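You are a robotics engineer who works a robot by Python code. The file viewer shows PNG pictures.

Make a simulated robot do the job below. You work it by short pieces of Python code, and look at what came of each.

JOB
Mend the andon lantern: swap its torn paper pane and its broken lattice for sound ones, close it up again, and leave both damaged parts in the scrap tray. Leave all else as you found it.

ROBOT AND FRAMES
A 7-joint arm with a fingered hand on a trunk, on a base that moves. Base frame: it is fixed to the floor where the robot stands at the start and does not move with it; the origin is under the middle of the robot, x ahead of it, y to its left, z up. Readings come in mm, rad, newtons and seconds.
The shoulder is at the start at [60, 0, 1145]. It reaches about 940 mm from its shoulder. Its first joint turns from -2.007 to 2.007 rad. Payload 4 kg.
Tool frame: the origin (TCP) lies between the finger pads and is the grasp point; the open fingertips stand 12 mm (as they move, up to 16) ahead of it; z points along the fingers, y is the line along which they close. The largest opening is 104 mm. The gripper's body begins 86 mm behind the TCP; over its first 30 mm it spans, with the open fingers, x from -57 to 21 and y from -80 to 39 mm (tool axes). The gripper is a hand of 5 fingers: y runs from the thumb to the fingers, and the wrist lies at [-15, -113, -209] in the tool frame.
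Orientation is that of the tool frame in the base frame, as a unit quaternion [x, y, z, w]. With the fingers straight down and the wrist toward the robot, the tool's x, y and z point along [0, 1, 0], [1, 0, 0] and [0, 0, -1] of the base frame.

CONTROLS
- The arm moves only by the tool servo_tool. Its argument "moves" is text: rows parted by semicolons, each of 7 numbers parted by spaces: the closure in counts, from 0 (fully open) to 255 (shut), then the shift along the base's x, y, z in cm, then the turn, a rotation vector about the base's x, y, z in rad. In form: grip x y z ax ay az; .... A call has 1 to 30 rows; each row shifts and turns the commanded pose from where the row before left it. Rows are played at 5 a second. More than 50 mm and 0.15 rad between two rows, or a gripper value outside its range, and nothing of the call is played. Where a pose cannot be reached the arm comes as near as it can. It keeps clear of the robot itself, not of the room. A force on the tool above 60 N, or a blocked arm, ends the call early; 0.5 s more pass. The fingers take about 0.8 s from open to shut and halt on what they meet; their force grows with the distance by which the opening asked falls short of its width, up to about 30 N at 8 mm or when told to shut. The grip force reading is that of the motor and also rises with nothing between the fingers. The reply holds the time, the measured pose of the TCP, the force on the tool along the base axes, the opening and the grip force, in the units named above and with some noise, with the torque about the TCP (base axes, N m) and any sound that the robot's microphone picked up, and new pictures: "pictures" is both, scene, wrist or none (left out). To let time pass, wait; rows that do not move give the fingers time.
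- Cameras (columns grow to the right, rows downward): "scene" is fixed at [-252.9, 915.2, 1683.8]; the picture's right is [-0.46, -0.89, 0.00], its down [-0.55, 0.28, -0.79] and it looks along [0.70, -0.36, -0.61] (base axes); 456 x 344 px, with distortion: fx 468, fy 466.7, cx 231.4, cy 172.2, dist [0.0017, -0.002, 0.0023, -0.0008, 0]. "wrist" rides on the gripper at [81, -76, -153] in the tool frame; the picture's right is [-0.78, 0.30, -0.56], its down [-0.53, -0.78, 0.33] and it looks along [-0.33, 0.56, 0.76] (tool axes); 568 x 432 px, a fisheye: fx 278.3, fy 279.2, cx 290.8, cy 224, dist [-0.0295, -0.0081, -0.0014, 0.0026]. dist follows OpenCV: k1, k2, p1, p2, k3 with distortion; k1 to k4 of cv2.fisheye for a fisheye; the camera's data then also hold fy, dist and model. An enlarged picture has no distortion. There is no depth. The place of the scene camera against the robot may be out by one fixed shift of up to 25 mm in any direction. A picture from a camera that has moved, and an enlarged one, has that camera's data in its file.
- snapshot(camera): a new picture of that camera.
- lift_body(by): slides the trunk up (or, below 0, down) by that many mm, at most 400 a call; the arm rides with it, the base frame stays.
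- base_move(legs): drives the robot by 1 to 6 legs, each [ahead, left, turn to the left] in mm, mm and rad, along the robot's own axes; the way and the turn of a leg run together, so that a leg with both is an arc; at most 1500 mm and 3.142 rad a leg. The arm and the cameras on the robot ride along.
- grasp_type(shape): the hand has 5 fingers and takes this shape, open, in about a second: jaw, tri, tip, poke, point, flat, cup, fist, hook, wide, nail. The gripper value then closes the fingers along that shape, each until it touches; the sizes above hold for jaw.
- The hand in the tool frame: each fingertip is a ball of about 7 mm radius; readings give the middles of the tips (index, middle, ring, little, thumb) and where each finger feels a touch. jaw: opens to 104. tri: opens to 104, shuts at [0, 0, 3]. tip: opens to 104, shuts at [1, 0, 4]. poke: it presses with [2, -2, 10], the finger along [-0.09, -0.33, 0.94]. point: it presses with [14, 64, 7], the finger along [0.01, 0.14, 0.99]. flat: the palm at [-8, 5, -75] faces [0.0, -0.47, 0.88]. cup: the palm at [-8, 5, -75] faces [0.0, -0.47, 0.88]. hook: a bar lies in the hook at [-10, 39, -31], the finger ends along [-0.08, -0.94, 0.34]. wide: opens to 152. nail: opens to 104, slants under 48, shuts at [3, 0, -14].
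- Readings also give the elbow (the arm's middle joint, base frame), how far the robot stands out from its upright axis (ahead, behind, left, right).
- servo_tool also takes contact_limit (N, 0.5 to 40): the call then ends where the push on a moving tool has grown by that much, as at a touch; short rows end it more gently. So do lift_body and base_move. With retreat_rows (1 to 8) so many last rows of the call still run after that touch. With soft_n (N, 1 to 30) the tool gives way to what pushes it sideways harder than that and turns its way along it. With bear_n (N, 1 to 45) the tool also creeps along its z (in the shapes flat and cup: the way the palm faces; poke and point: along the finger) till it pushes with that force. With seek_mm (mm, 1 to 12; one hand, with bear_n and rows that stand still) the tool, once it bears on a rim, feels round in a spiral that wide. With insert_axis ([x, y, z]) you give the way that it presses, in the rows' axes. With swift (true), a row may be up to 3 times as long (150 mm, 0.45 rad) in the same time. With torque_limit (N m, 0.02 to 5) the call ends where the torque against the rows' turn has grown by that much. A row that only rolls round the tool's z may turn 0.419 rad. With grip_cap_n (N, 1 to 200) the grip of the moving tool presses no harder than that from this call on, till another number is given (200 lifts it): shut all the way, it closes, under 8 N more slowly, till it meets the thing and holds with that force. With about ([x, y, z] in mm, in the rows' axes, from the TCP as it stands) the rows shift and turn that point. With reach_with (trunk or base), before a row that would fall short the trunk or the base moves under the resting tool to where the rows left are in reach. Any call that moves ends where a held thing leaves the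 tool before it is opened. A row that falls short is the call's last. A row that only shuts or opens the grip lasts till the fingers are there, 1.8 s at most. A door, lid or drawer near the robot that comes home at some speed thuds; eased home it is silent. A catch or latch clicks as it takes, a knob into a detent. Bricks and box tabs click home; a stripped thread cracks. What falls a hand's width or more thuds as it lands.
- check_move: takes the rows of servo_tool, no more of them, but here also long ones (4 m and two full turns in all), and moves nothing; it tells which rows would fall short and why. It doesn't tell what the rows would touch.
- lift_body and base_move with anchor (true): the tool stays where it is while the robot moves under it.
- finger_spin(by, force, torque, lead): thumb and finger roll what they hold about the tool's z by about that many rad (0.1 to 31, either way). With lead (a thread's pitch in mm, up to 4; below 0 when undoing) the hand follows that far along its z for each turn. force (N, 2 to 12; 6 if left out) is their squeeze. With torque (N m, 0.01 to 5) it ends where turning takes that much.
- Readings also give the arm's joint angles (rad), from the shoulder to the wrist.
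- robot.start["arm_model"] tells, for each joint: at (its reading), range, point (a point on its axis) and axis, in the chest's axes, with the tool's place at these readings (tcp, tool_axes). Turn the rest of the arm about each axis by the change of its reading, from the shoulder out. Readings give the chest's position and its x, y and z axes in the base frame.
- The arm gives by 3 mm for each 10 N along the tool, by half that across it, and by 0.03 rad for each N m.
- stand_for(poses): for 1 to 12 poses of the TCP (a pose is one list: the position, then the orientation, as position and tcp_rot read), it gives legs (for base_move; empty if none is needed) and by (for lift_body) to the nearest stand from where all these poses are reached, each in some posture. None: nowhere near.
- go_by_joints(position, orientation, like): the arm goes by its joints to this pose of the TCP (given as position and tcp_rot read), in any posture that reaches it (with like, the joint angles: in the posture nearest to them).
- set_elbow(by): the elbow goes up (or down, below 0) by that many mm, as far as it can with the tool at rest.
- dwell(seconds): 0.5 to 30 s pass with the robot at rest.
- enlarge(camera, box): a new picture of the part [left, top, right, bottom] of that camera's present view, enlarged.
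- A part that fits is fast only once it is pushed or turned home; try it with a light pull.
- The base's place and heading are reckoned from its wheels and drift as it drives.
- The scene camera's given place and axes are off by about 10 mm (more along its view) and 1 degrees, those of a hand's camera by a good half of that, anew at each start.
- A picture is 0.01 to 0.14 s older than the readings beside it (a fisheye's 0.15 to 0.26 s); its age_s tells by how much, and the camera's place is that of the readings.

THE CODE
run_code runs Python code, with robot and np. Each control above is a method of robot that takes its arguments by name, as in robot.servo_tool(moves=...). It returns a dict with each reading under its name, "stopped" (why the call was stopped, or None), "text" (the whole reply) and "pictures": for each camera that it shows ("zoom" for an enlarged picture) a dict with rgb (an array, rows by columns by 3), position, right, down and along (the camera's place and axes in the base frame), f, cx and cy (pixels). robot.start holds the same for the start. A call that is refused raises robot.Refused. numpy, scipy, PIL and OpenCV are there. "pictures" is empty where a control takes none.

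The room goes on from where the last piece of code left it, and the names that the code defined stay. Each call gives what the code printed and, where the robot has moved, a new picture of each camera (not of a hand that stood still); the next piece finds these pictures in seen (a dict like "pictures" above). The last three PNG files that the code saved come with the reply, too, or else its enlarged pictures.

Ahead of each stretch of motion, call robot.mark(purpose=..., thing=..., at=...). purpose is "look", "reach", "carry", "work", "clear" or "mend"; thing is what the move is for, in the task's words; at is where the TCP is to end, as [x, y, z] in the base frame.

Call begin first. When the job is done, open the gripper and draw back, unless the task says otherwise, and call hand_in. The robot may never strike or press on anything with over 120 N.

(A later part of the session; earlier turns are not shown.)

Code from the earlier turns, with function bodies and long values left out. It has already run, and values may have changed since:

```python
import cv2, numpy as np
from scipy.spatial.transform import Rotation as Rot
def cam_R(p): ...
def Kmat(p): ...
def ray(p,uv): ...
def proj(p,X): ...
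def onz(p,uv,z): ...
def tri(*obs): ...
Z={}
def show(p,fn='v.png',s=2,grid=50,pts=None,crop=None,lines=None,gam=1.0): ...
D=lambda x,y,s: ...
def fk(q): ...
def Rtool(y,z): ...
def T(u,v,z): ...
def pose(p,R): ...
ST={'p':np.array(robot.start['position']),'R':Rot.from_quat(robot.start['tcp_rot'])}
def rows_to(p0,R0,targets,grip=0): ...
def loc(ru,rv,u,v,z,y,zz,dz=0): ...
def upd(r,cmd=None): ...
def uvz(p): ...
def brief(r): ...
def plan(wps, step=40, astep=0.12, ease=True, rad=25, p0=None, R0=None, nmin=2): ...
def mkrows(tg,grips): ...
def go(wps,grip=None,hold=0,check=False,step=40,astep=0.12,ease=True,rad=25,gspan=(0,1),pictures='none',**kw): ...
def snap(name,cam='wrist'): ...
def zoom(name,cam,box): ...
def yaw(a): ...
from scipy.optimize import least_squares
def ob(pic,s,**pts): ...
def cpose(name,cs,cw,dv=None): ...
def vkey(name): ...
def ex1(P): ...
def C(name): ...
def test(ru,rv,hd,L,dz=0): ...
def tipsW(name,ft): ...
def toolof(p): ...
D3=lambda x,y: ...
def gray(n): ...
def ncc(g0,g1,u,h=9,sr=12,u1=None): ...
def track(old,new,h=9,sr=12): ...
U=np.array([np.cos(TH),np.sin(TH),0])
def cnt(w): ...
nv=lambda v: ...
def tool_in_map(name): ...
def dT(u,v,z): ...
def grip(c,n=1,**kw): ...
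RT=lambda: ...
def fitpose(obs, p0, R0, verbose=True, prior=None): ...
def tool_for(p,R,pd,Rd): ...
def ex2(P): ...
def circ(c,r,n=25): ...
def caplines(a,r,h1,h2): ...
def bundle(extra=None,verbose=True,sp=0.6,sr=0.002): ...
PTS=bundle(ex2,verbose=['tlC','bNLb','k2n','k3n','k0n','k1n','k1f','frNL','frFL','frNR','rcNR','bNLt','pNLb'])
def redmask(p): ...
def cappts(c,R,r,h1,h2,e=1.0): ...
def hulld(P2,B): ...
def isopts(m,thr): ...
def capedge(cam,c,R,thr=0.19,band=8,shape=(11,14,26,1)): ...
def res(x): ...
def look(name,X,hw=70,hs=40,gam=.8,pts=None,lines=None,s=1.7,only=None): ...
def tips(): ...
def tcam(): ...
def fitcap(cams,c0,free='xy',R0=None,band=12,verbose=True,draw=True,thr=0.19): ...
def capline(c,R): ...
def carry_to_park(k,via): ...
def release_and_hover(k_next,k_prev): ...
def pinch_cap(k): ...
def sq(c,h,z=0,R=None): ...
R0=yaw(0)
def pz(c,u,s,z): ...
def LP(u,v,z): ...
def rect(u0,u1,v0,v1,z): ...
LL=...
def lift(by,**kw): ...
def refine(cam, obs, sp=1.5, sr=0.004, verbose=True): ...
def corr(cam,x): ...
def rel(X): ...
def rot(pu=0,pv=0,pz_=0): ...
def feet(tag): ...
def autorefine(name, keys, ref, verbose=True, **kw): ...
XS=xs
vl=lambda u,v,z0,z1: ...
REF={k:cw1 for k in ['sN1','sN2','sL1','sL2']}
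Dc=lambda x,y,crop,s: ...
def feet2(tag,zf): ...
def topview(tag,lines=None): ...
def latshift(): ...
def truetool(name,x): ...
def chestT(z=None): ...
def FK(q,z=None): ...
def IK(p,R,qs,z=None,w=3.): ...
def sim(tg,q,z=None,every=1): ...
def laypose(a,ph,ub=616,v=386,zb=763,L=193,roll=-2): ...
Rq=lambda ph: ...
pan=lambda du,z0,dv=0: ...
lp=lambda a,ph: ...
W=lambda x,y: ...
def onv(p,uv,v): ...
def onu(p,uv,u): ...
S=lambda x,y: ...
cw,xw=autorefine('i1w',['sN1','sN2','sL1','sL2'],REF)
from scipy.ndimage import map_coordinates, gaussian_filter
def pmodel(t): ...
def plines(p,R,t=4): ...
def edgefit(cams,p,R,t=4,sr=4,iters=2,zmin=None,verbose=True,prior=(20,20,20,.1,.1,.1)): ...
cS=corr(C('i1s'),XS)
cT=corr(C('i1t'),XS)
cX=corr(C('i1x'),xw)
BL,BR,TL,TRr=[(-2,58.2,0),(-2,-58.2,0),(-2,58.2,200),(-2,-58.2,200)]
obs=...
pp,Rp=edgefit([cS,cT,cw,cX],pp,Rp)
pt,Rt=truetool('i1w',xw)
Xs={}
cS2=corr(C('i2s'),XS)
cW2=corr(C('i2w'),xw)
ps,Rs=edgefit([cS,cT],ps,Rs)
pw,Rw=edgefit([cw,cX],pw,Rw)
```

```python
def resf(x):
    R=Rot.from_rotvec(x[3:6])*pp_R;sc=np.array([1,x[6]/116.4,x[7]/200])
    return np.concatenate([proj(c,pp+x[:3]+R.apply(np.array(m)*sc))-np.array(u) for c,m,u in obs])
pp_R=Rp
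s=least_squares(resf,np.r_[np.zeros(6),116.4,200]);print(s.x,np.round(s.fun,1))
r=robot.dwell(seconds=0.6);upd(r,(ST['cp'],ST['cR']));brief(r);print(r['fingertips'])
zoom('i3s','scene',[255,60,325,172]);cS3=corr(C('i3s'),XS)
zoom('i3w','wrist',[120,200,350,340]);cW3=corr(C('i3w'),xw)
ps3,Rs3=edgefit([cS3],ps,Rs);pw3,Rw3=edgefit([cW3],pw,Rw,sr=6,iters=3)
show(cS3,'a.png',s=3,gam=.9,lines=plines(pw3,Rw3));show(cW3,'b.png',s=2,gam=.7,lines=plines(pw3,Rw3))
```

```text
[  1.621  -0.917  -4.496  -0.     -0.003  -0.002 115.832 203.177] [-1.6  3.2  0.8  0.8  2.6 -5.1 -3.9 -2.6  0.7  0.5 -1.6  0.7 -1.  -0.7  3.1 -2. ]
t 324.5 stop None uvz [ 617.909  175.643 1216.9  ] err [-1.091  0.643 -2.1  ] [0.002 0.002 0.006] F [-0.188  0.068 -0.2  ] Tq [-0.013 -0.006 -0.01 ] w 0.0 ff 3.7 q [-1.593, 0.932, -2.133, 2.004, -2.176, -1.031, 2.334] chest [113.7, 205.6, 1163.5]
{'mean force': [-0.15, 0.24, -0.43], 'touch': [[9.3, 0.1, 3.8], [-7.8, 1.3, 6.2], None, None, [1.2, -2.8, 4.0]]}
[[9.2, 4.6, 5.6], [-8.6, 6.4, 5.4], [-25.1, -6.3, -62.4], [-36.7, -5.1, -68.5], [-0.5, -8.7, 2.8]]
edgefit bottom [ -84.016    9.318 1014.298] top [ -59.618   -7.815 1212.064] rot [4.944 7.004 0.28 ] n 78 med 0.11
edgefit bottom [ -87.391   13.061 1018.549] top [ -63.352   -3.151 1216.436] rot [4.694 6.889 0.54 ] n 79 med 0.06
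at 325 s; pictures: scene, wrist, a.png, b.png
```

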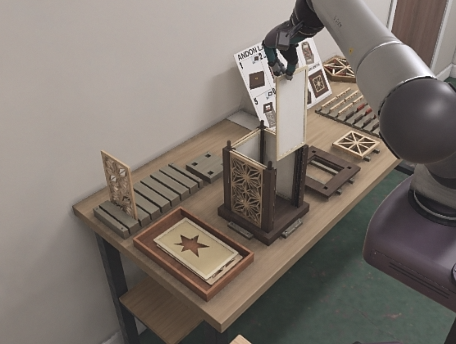

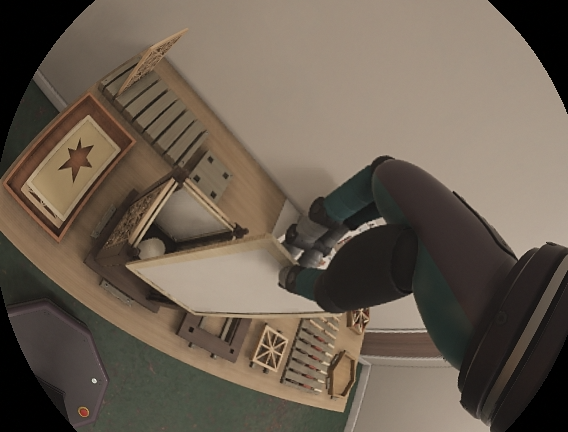

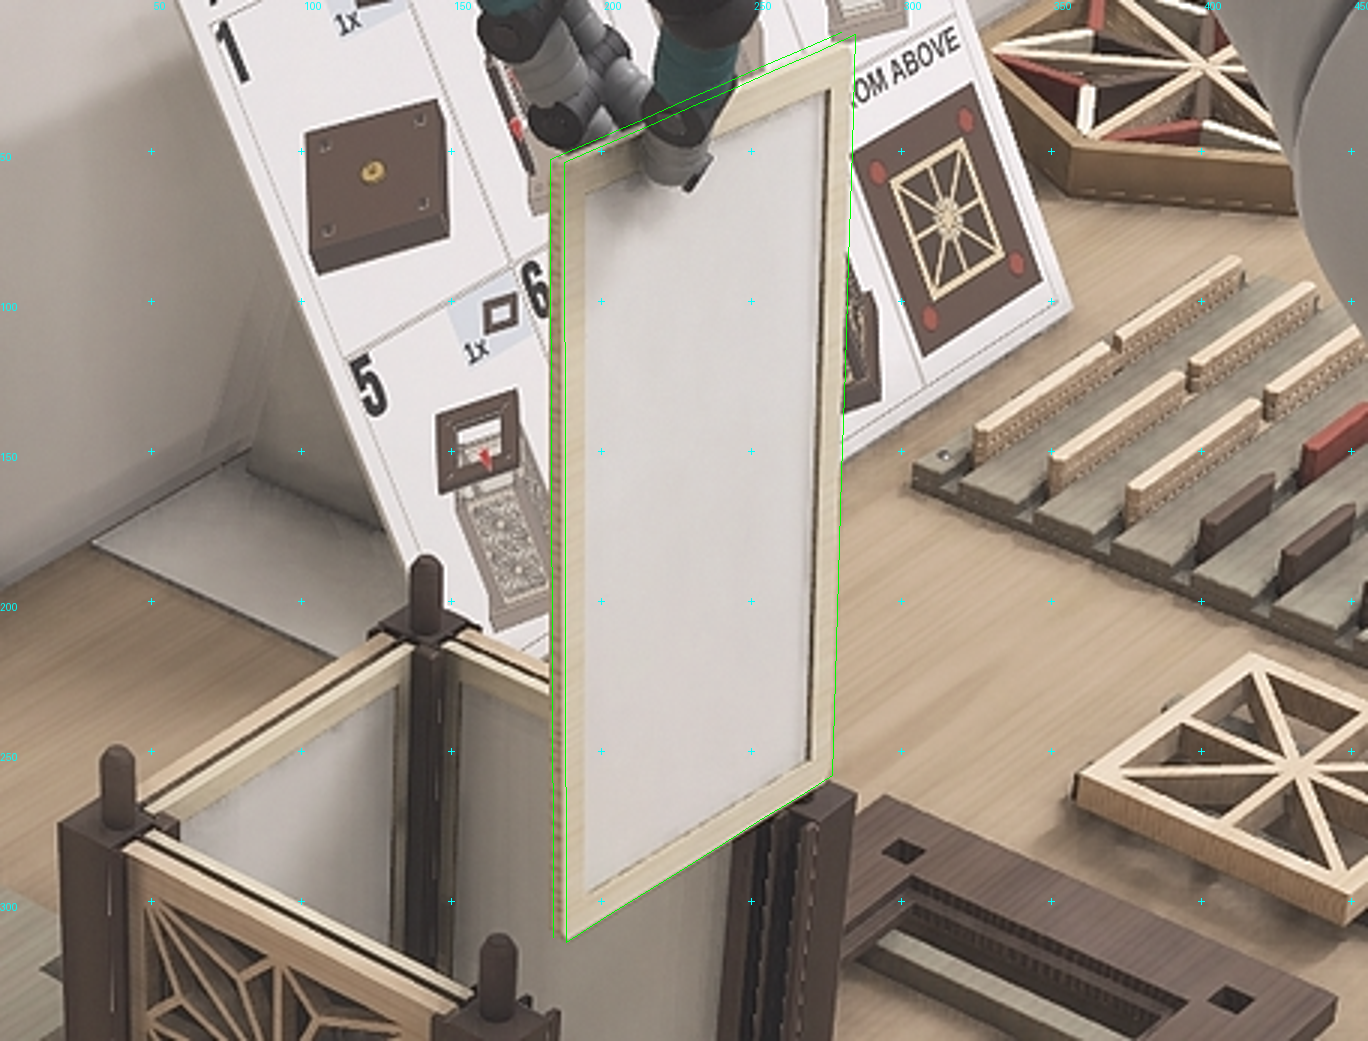

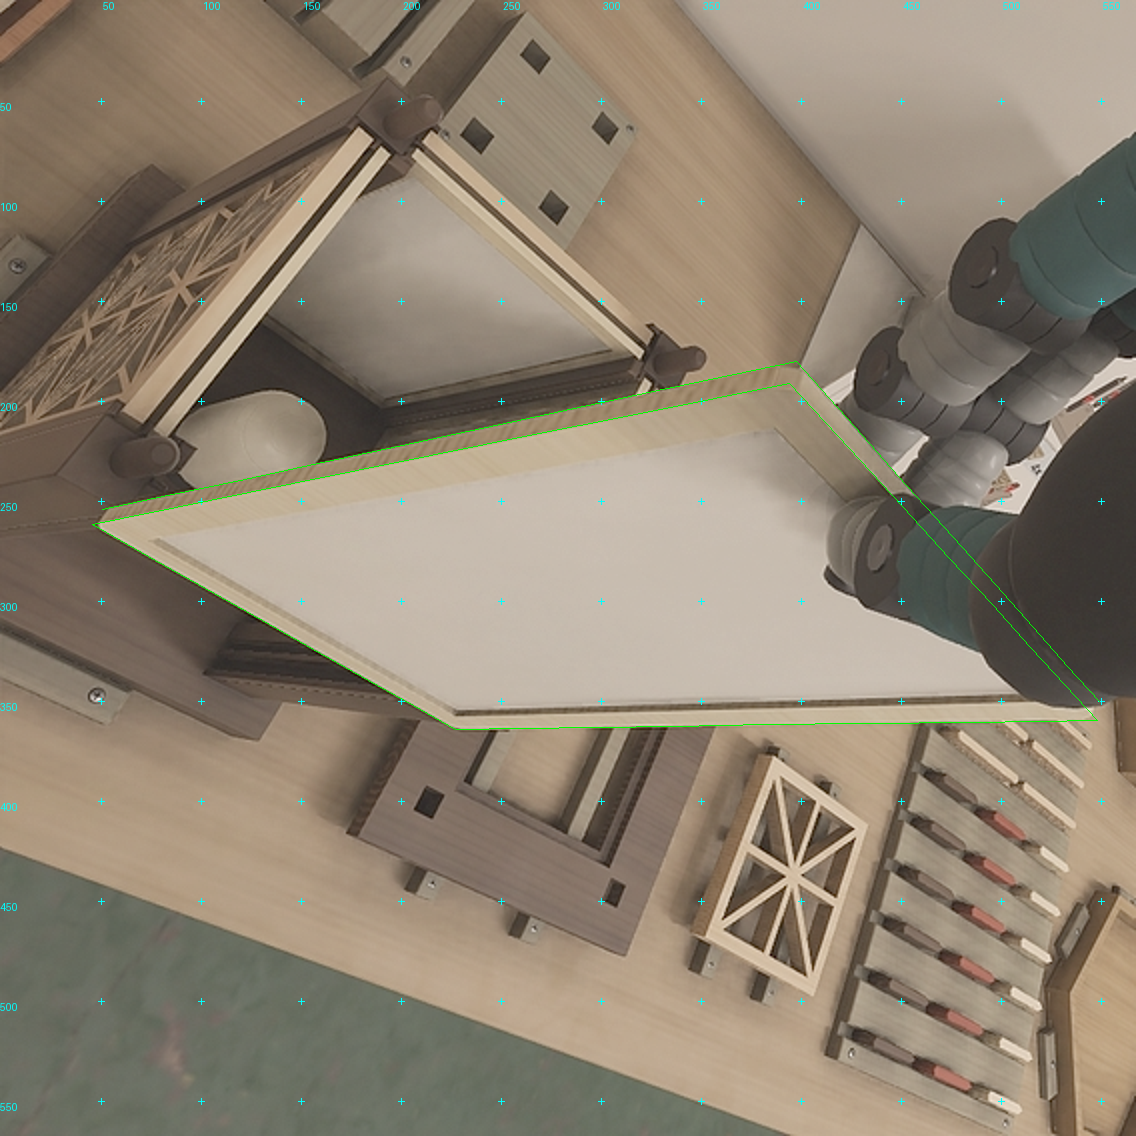

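```python
zoom('i3d','wrist',[90,190,230,330]);cw,xw=autorefine('i3d',['sN1','sN2','sL1','sL2'],REF)
cW3=corr(C('i3w'),xw);zoom('i3t','scene',[255,125,320,175]);cT=corr(C('i3t'),XS)
pp,Rp=edgefit([cW3,cw],pw3,Rw3);pp2,Rp2=edgefit([cS3,cW3,cw,cT],pp,Rp)
pt,Rt=truetool('i3d',xw);print(rel(pt),[ (Rp.inv().apply(pt+Rt.apply(t)-pp)).round(1) for t in ST['r']['fingertips']])
print([(Rp.inv().apply(pt+Rt.apply(t)-pp)).round(1) for t in ST['r']['touch'] if t] if 'touch' in ST['r'] else '')
zoom('i3x','wrist',[260,215,330,285]);show(corr(C('i3x'),xw),'a.png',s=1.8,gam=.7,lines=plines(pp,Rp),pts=[pt+Rt.apply(t) for t in ST['r']['fingertips']])
zoom('i3y','scene',[265,55,305,85]);show(corr(C('i3y'),XS),'b.png',s=2.2,gam=.9,lines=plines(pp,Rp),pts=[pt+Rt.apply(t) for t in ST['r']['fingertips']])
```

```text
refine [-0.019  0.215 -0.634] [0.001 0.001 0.002] [ 0.  -0.   0.  -0.1 -0.1  0.1 -0.   0. ]
edgefit bottom [ -87.438   13.968 1017.871] top [ -63.426   -2.509 1215.739] rot [4.769 6.882 0.53 ] n 131 med 0.06
edgefit bottom [ -87.46    14.139 1018.197] top [ -63.642   -2.317 1216.091] rot [4.764 6.825 0.547] n 248 med 0.23
[ -62.009   21.804 1216.894] [array([  7.2,  30.6, 191.2]), array([  8.2,  14.3, 198.4]), array([-12.7,  25.3, 265.3]), array([-12.7,  17. , 275.5]), array([ -6.7,  22.8, 195.9])]
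[array([  2.6,  31.4, 192.3]), array([  3.2,  14.7, 196.8]), array([ -0.7,  23.9, 194.9])]
at 325 s; pictures: a.png, b.png
```

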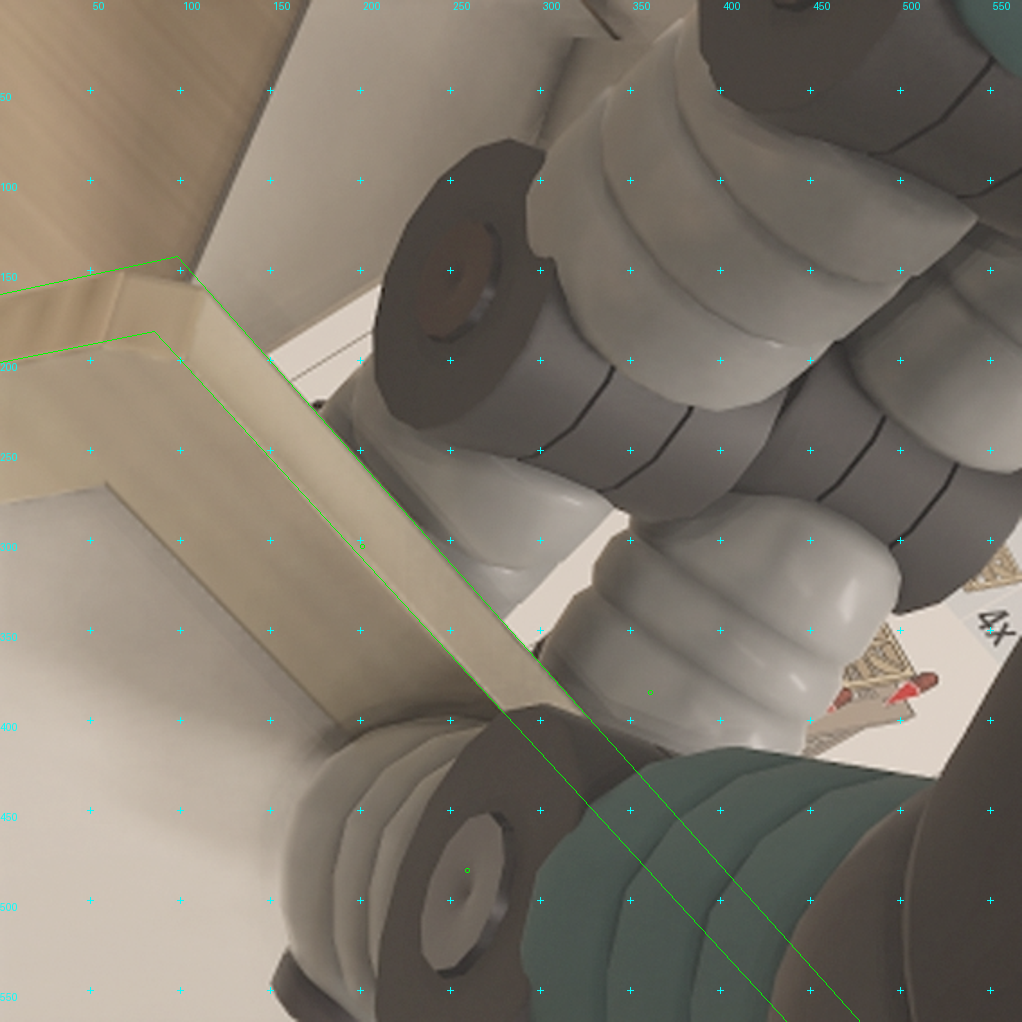

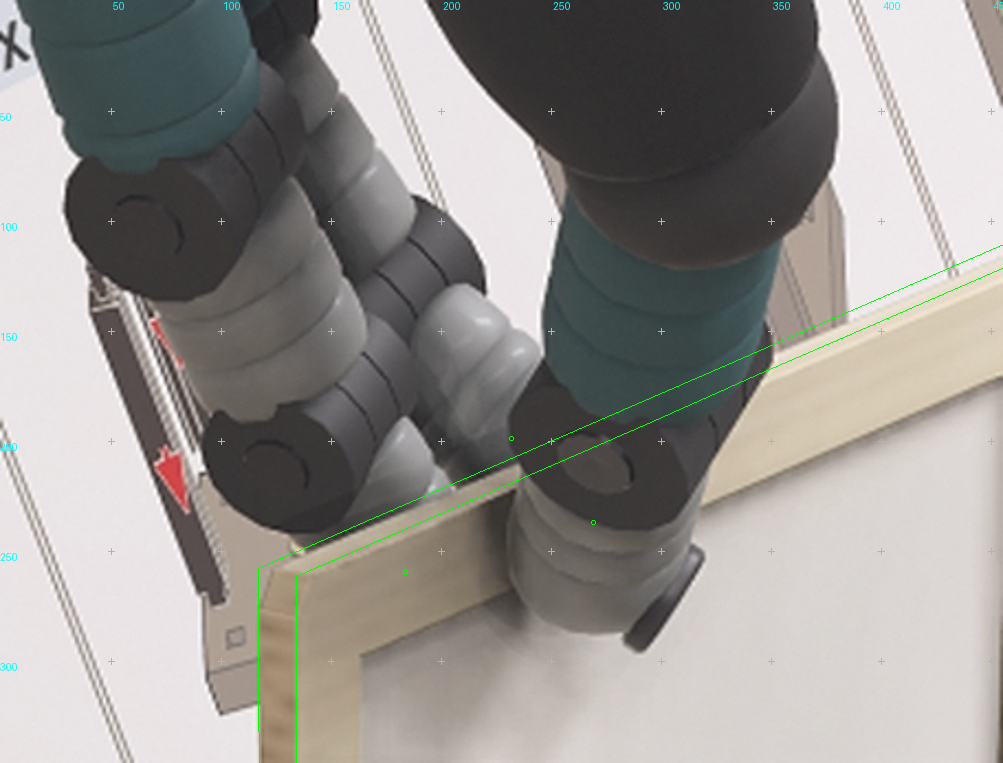

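```python
def measure(tag,p,R,t=4,zmin=None,showit=True,sr=8):
    zoom(tag+'d','wrist',[90,190,230,330] if p[2]>960 else [100,170,290,360]);cw,xw=autorefine(tag+'d',['sN1','sN2','sL1','sL2'],REF,verbose=False)
    zoom(tag+'w','wrist',[120,200,350,340]);cW=corr(C(tag+'w'),xw)
    zoom(tag+'t','scene',[252,125,317,175]);cT=corr(C(tag+'t'),XS)
    zoom(tag+'s','scene',[250,60,325,172]);cS=corr(C(tag+'s'),XS)
    p1,R1_=edgefit([cW],p,R,t=t,sr=sr,iters=4,zmin=zmin,verbose=False)
    p1,R1_=edgefit([cW,cw],p1,R1_,t=t,sr=2,zmin=zmin)
    p2,R2=edgefit([cW,cw,cT,cS],p1,R1_,t=t,sr=3,zmin=zmin)
    if showit:
        show(cT,'a.png',s=2.4,gam=.75,lines=plines(p2,R2,t)+LL[:4]);show(cw,'b.png',s=2,gam=.7,lines=plines(p2,R2,t)+LL[:4])
    return p2,R2,dict(cw=cw,cW=cW,cT=cT,cS=cS,xw=xw)
pd=LP(-63.6,0,1016);Rd=rot(0,-1.0,0)*RT()
pc,Rc=tool_for(pp2,Rp2,pd+U*3,Rd);print(uvz(pc),np.degrees(uvz((Rc*R0.inv()).as_rotvec())))
r=go([(pc,Rc)],step=8,astep=0.03,hold=4)
print(r['fingertips'])
pp,Rp,M=measure('i4',pd,RT(),sr=12)
```

```text
[ 618.506  177.46  1217.355] [-22.731  -7.684  -1.817]
t 327.0 stop None uvz [ 617.784  178.24  1216.4  ] err [-0.722  0.78  -0.955] [0.002 0.003 0.008] F [0.17 0.47 0.1 ] Tq [ 0.02   0.025 -0.01 ] w 0.0 ff 4.6 q [-1.674, 1.035, -2.169, 2.101, -2.098, -0.897, 2.309] chest [113.5, 205.7, 1163.5]
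{'mean force': [-0.18, -0.08, -0.29], 'touch': [[8.8, -0.2, 2.8], [-7.9, 0.9, 5.7], None, None, [0.4, -2.5, 4.2]], "joints allow a turn about the tool's z of": [0.698, -5.585]}
[[9.2, 4.6, 5.6], [-8.6, 6.4, 5.4], [-25.1, -6.3, -62.4], [-36.7, -5.1, -68.5], [-0.5, -8.7, 2.8]]
edgefit bottom [ -62.105    0.995 1016.825] top [ -62.305   -0.866 1216.816] rot [ 0.533 -0.057 -0.001] n 132 med 0.03
edgefit bottom [ -61.927    0.652 1016.102] top [ -61.872   -1.427 1216.091] rot [ 0.596  0.017 -0.137] n 234 med 0.24
at 327 s; pictures: scene, wrist, a.png, b.png
```

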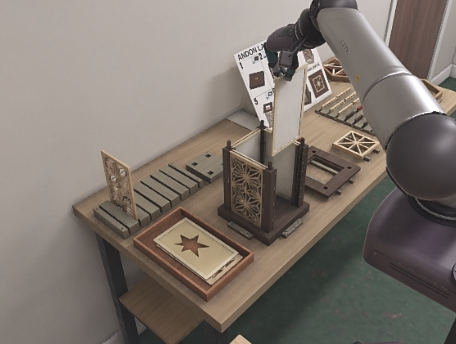

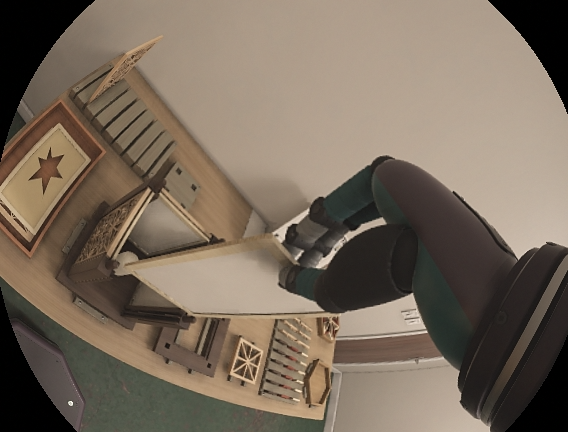

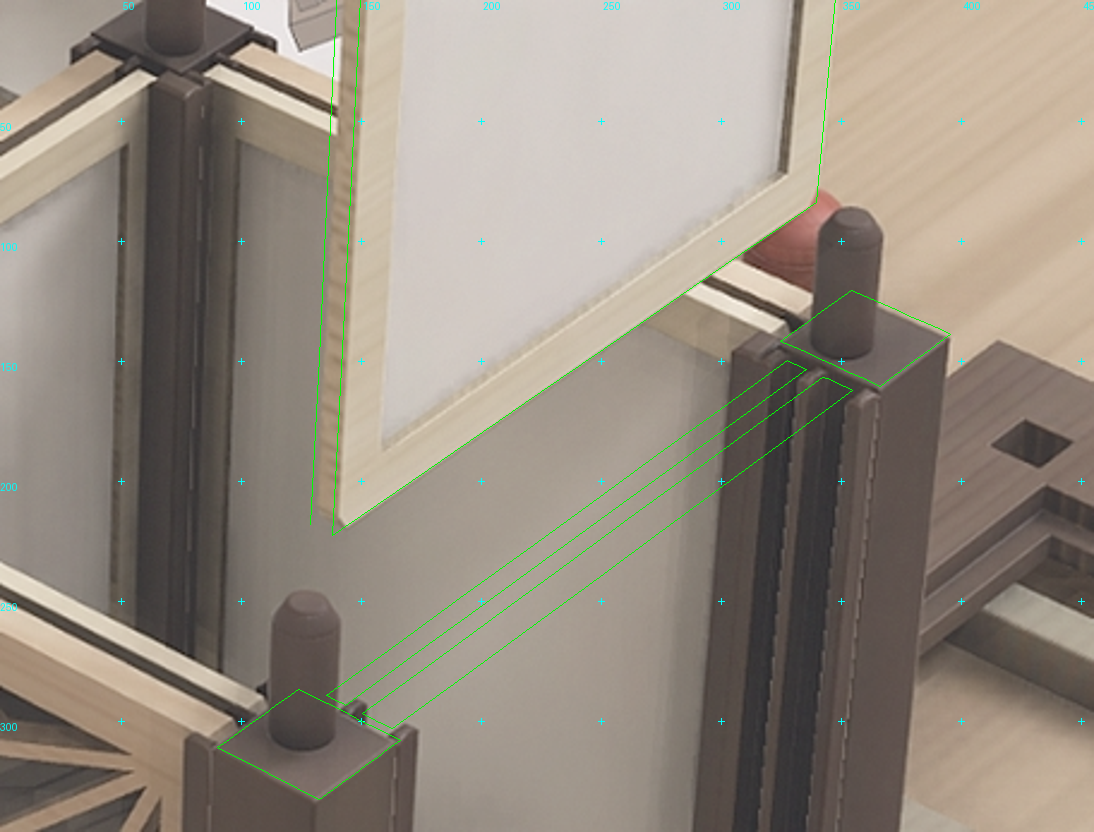

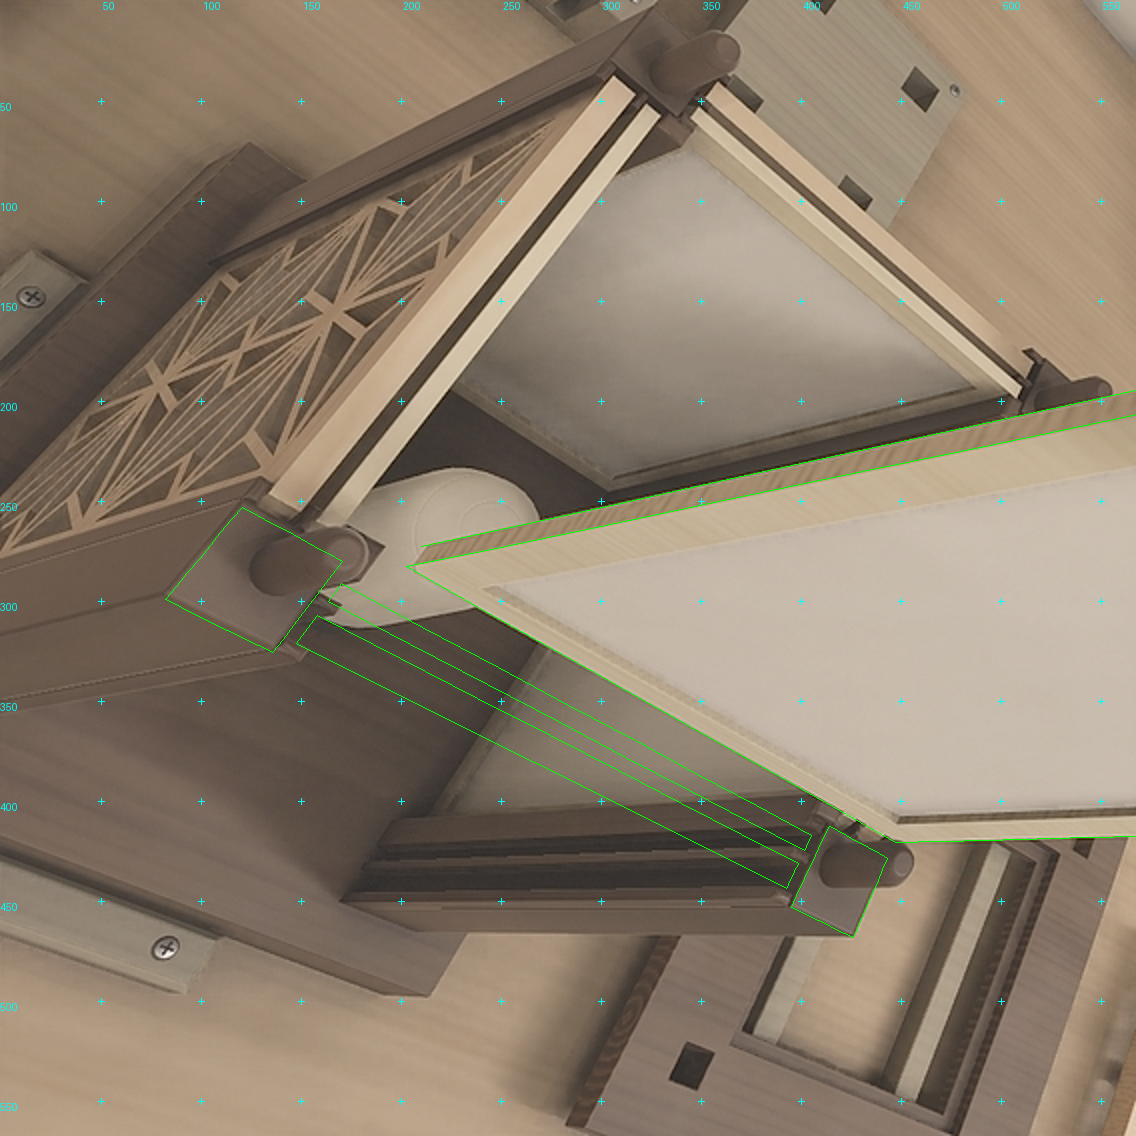

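```python
def measure(tag,p,R,t=4,zmin=None,showit=True,sr=8):
    w=snap('tmpw');w['cam']='wrist';c0=C('tmpw')
    uu=np.array(proj(c0,np.array([PTS[k] for k in ['sN1','sN2','sL1','sL2']]+[LP(-66,-66,1011),LP(-66,66,1011)])));lo=uu.min(0)-10;hi=uu.max(0)+10;c=(lo+hi)/2;h=(hi-lo).max()/2
    zoom(tag+'d','wrist',[c[0]-h,c[1]-h,c[0]+h,c[1]+h]);cw,xw=autorefine(tag+'d',['sN1','sN2','sL1','sL2'],REF,verbose=False)
    zoom(tag+'w','wrist',[115,200,350,340]);cW=corr(C(tag+'w'),xw)
    zoom(tag+'t','scene',[252,125,317,175]);cT=corr(C(tag+'t'),XS)
    zoom(tag+'s','scene',[250,60,325,172]);cS=corr(C(tag+'s'),XS)
    p1,R1_=edgefit([cW],p,R,t=t,sr=sr,iters=4,zmin=zmin,verbose=False)
    p1,R1_=edgefit([cW,cw],p1,R1_,t=t,sr=2,zmin=zmin)
    p2,R2=edgefit([cW,cw,cT,cS],p1,R1_,t=t,sr=3,zmin=zmin)
    if showit:
        show(cT,'a.png',s=2.4,gam=.75,lines=plines(p2,R2,t)+LL[:4]);show(cw,'b.png',s=2,gam=.7,lines=plines(p2,R2,t)+LL[:4])
    return p2,R2,dict(cw=cw,cW=cW,cT=cT,cS=cS,xw=xw)
pd=LP(-63.6,0,991.5);Rd=RT()
pc,Rc=tool_for(pp+np.array([0,0,.4]),Rp,pd,Rd);print(uvz(pc),np.degrees(uvz((Rc*R0.inv()).as_rotvec())))
r=go([(pc+[0,0,20],Rc),(pc,Rc)],step=8,astep=0.03,hold=4,rad=3)
print(r['fingertips'])
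pp,Rp,M=measure('i5',pd,RT(),sr=8)
```

```text
[ 616.716  178.898 1192.098] [-23.316  -7.739  -1.645]
t 329.1 stop None uvz [ 615.814  180.44  1191.1  ] err [-0.902  1.542 -0.998] [0.002 0.003 0.003] F [ 0.052 -0.444 -0.9  ] Tq [ 0.001  0.032 -0.03 ] w 0.0 ff 3.3 q [-1.691, 1.059, -2.115, 2.161, -2.058, -0.831, 2.297] chest [113.4, 205.7, 1163.9]
{'mean force': [0.06, 0.52, -0.1], 'touch': [[8.6, 0.9, 3.9], [-7.7, 0.9, 5.7], None, None, [0.9, -3.3, 4.2]], "joints allow a turn about the tool's z of": [0.698, -5.585]}
[[9.2, 4.6, 5.6], [-8.6, 6.4, 5.4], [-25.1, -6.3, -62.4], [-36.7, -5.1, -68.5], [-0.5, -8.7, 2.8]]
edgefit bottom [-64.531   0.442 991.066] top [ -64.439    0.708 1191.066] rot [-0.076  0.027  0.142] n 121 med 0.03
edgefit bottom [-64.459   0.171 990.7  ] top [ -64.291    0.39  1190.7  ] rot [-0.063  0.048  0.025] n 246 med 0.23
at 329 s; pictures: scene, wrist, a.png, b.png
```

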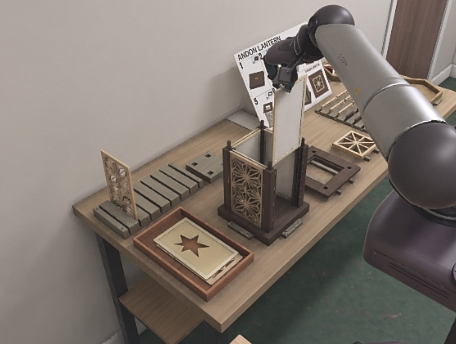

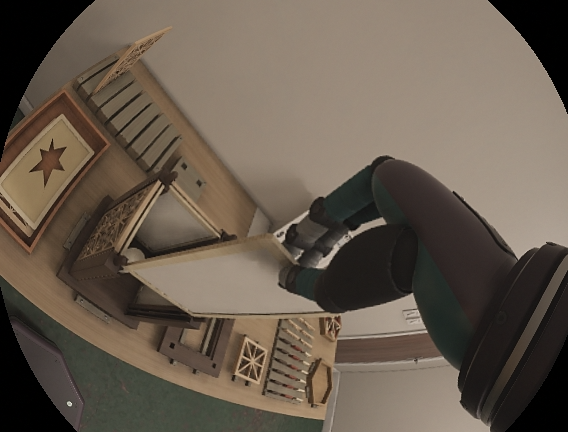

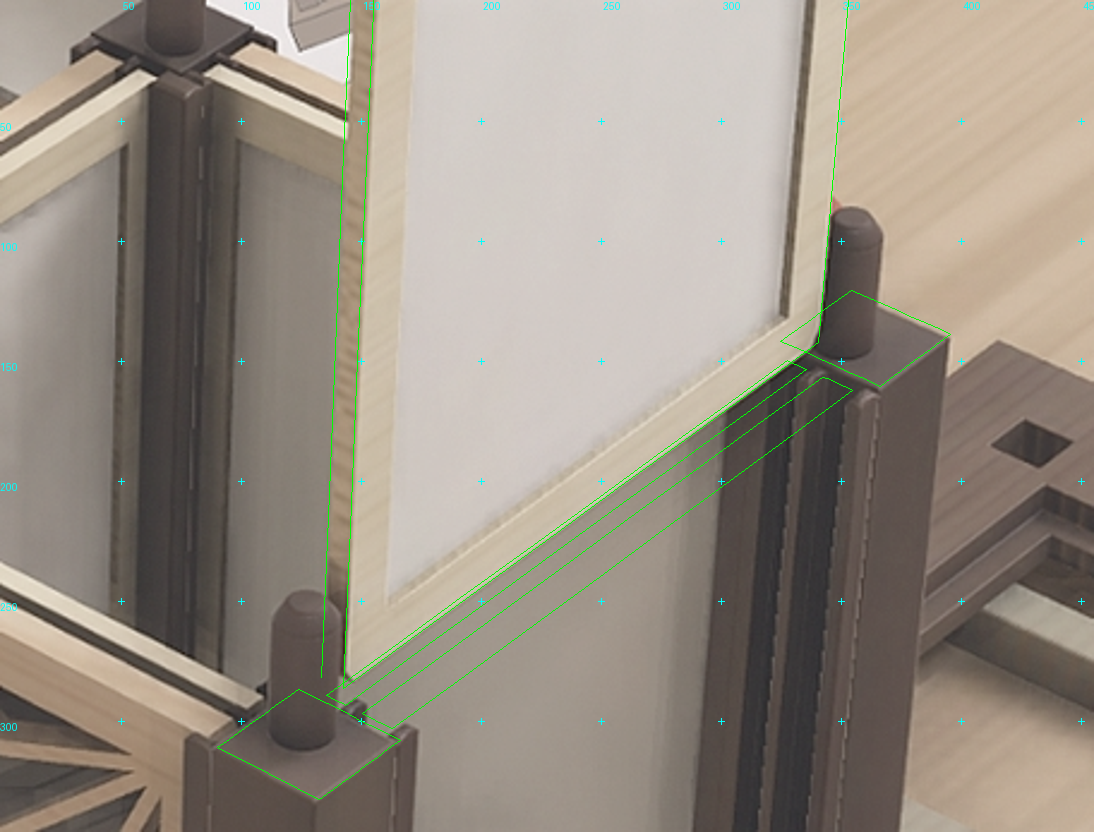

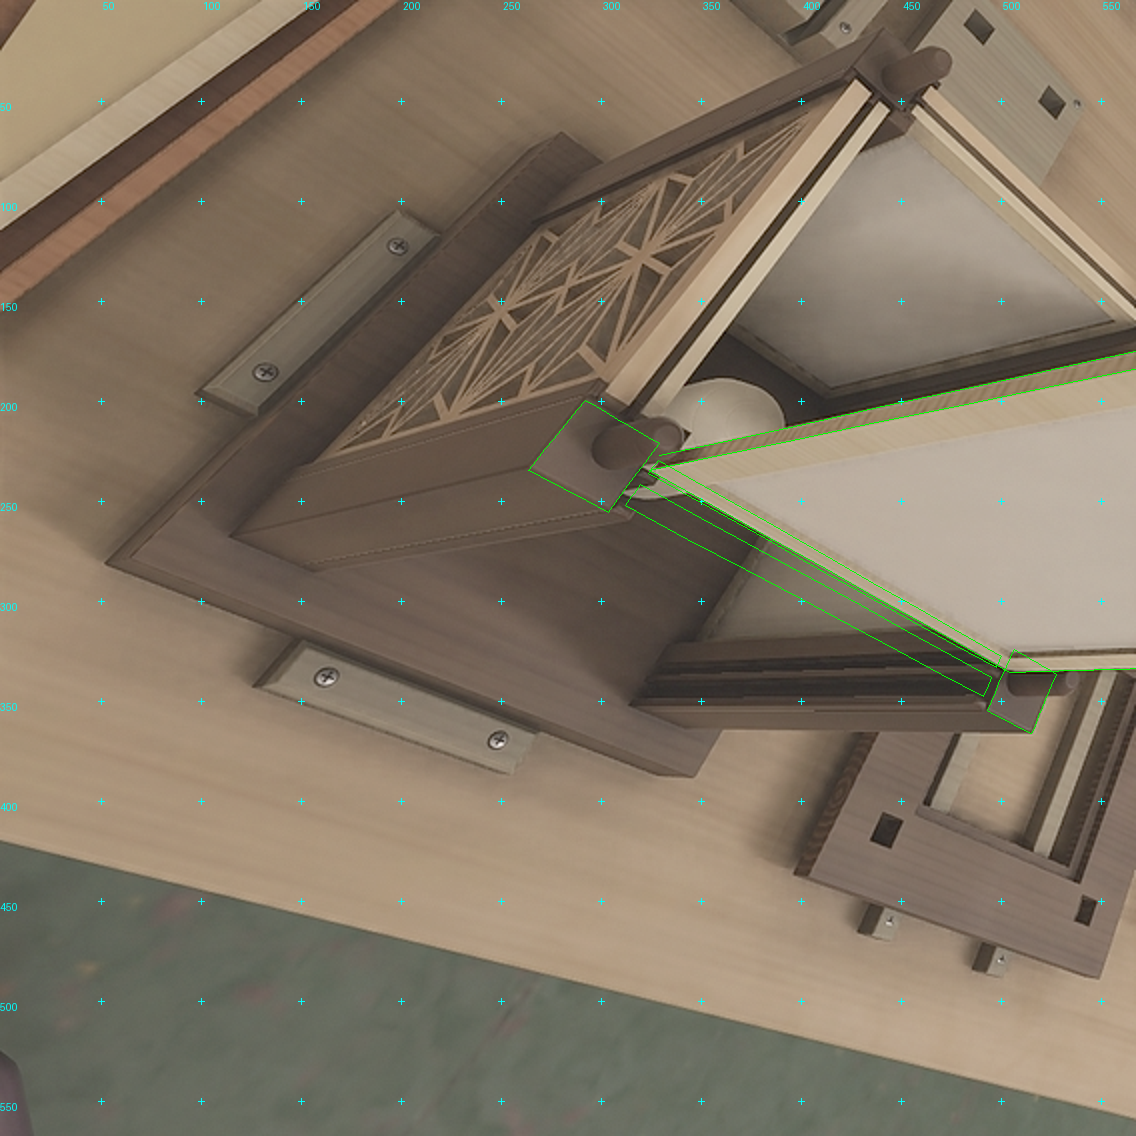

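```python
r=go([(dT(0.7,-0.2,-2),ST['cR']),(dT(0.7,-0.2,-16),ST['cR'])],step=3,hold=3,rad=1,ease=False,contact_limit=2)
print(r['fingertips'])
pp,Rp,M=measure('i6',LP(-63.8,0,975),RT(),sr=8,zmin=990)
```

```text
t 330.9 stop stopped in row 7: the force on the tool changed by as much as was asked; the commanded pose now lies on the row's line, as far along as the tool got uvz [ 616.509  179.125 1179.9  ] err [0. 0. 0.] [0. 0. 0.] F [-0.4   -0.813  0.7  ] Tq [ 0.    0.   -0.03] w 0.0 ff 4.2 q [-1.684, 1.065, -2.087, 2.178, -2.028, -0.808, 2.283] chest [113.5, 205.7, 1163.9]
{'touch': [[9.0, 1.1, 4.0], [-8.0, 1.2, 5.3], None, None, [0.5, -3.2, 3.9]], "joints allow a turn about the tool's z of": [0.698, -5.76], 'stopped in row 7': "the force on the tool changed by as much as was asked; the commanded pose now lies on the row's line, as far along as the tool got"}
[[9.0, 7.4, 4.7], [-7.9, 5.7, 4.5], [-25.1, -6.3, -62.4], [-36.7, -5.1, -68.5], [-0.5, -8.7, 2.8]]
edgefit bottom [-62.737 -22.016 972.179] top [ -56.734   -6.633 1171.496] rot [-4.448  1.626 -2.469] n 73 med 0.02
edgefit bottom [-67.88  -14.858 978.358] top [ -61.972    0.452 1177.684] rot [-4.394  1.688 -0.17 ] n 109 med 0.09
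at 331 s; pictures: scene, wrist, a.png, b.png
```

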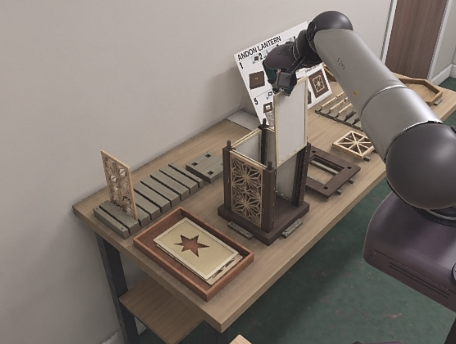

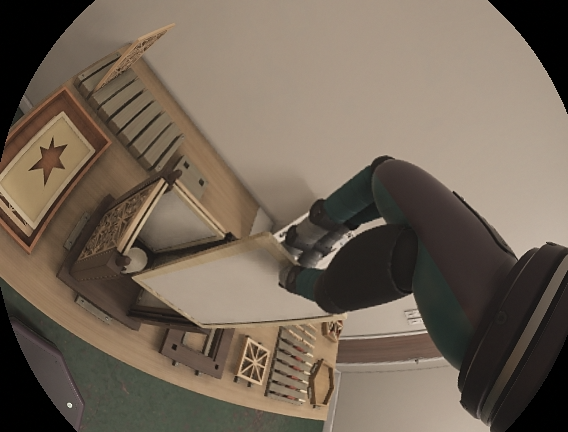

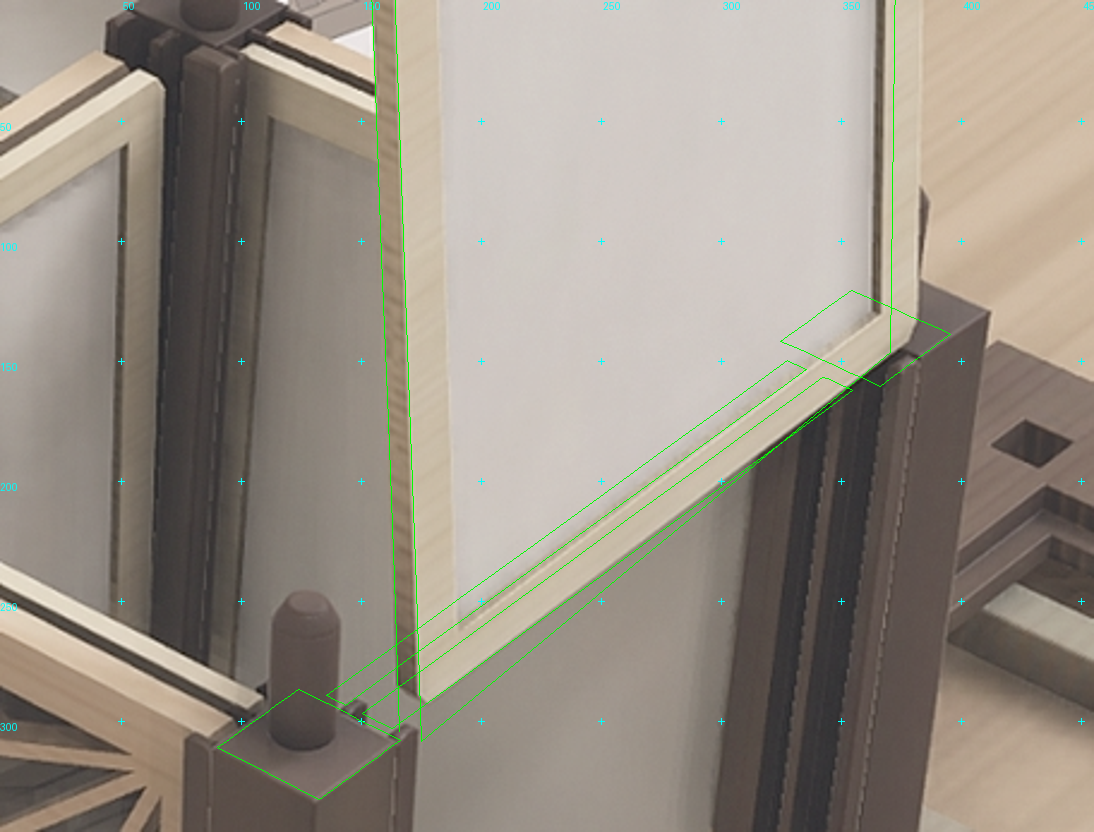

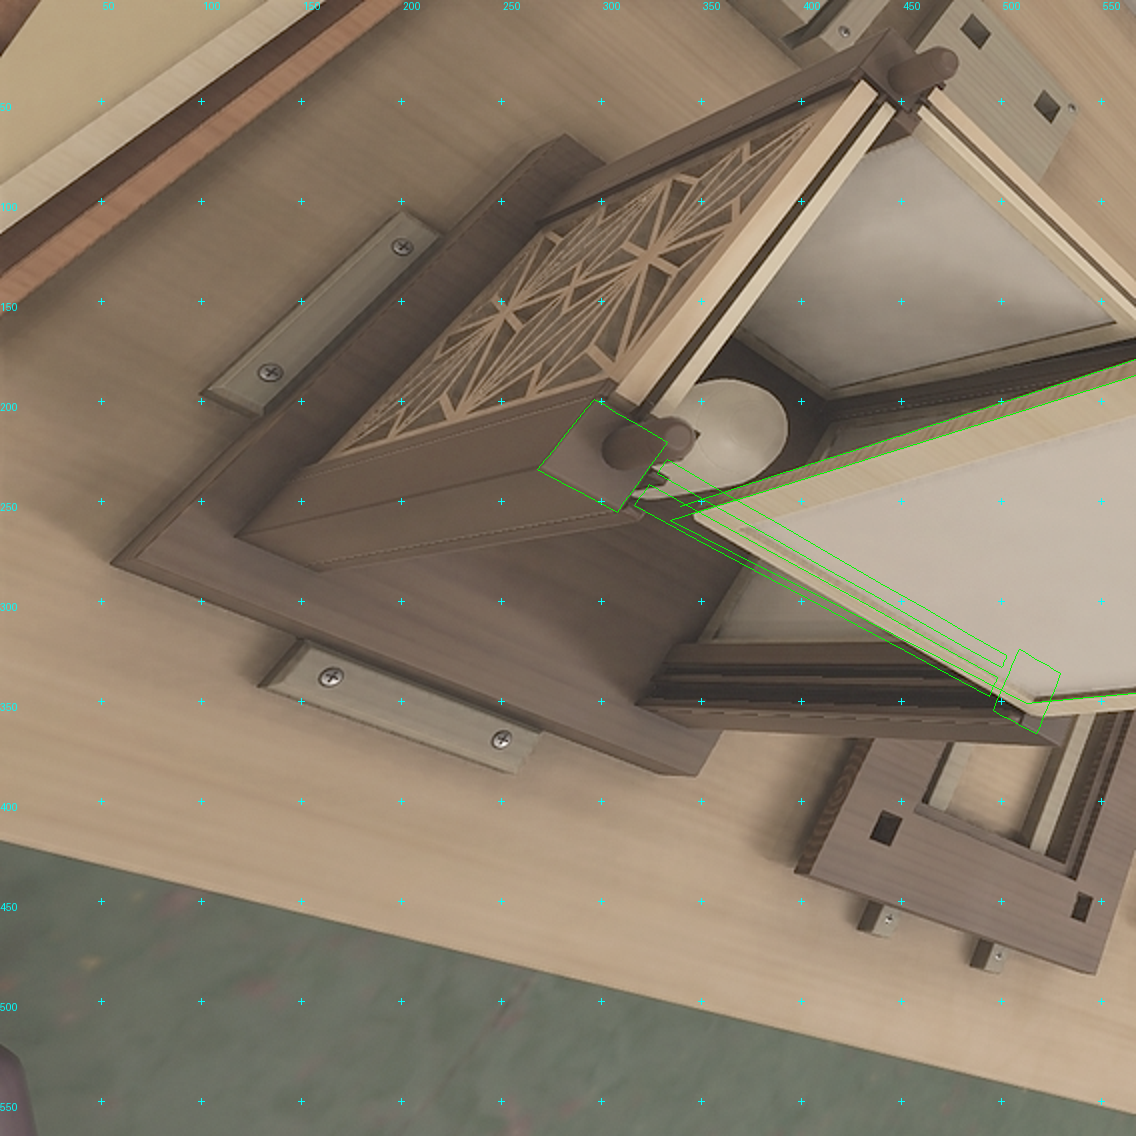

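```python
cT,cw,cW,cS=M['cT'],M['cw'],M['cW'],M['cS']
ob=[(cT,BL,D(419,708,2.4)),(cw,BL,D(690,518,2)),(cT,BR,D(914,336,2.4)),(cw,BR,D(1035,716,2))]
p0,R0_=fitpose(ob,LP(-68,-15,988),rot(-4.4,1.6,0)*RT(),prior=[30,30,30,.01,.01,.1]);print(rel(p0))
pp,Rp=edgefit([cW,cw],p0,R0_,sr=5,iters=3);pp,Rp=edgefit([cW,cw,cT,cS],pp,Rp,sr=3)
print('corners',rel(pp+Rp.apply([0,58.2,0])),rel(pp+Rp.apply([0,-58.2,0])))
pt,Rt=truetool('i6d',M['xw']);print(rel(pt),[ (Rp.inv().apply(pt+Rt.apply(t)-pp)).round(1) for t in ST['r']['fingertips']])
zoom('i6a','scene',[215,110,320,190]);show(corr(C('i6a'),XS),'a.png',s=2.5,gam=.6,lines=LL[:4]+plines(pp,Rp))
zoom('i6b','scene',[288,135,320,160]);show(corr(C('i6b'),XS),'b.png',s=2.2,gam=.55,lines=plines(pp,Rp))
zoom('i6c','wrist',[170,295,225,345]);show(corr(C('i6c'),M['xw']),'c.png',s=1.7,gam=.55,lines=plines(pp,Rp))
```

```text
pos [610.482 136.893 982.48 ] rot deg (uvz) [-4.07   1.68  -2.519] sd [0.581 0.486 0.704 0.363 0.562 0.29 ] res [ 0.5  0.3 -0.  -1.   0.3 -0.3 -0.3 -0.3 -0.  -0.1 -0.2  0.5  0.1 -0.4]
[-68.618 -16.407 982.48 ]
edgefit bottom [-69.16  -15.643 983.317] top [ -64.038    0.728 1182.58 ] rot [-4.731  1.352 -2.84 ] n 124 med 0.06
edgefit bottom [-69.072 -15.902 982.944] top [ -63.801    0.364 1182.211] rot [-4.703  1.392 -2.93 ] n 250 med 0.24
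corners [-66.159  42.026 978.138] [-71.985 -73.831 987.749]
[ -61.512   24.376 1179.988] [array([  9.3,  31.6, 193.7]), array([  7.4,  15.5, 199. ]), array([-15.8,  19.7, 265.1]), array([-15.8,  10.7, 274.6]), array([ -7. ,  22.5, 195.9])]
at 331 s; pictures: a.png, b.png, c.png
```

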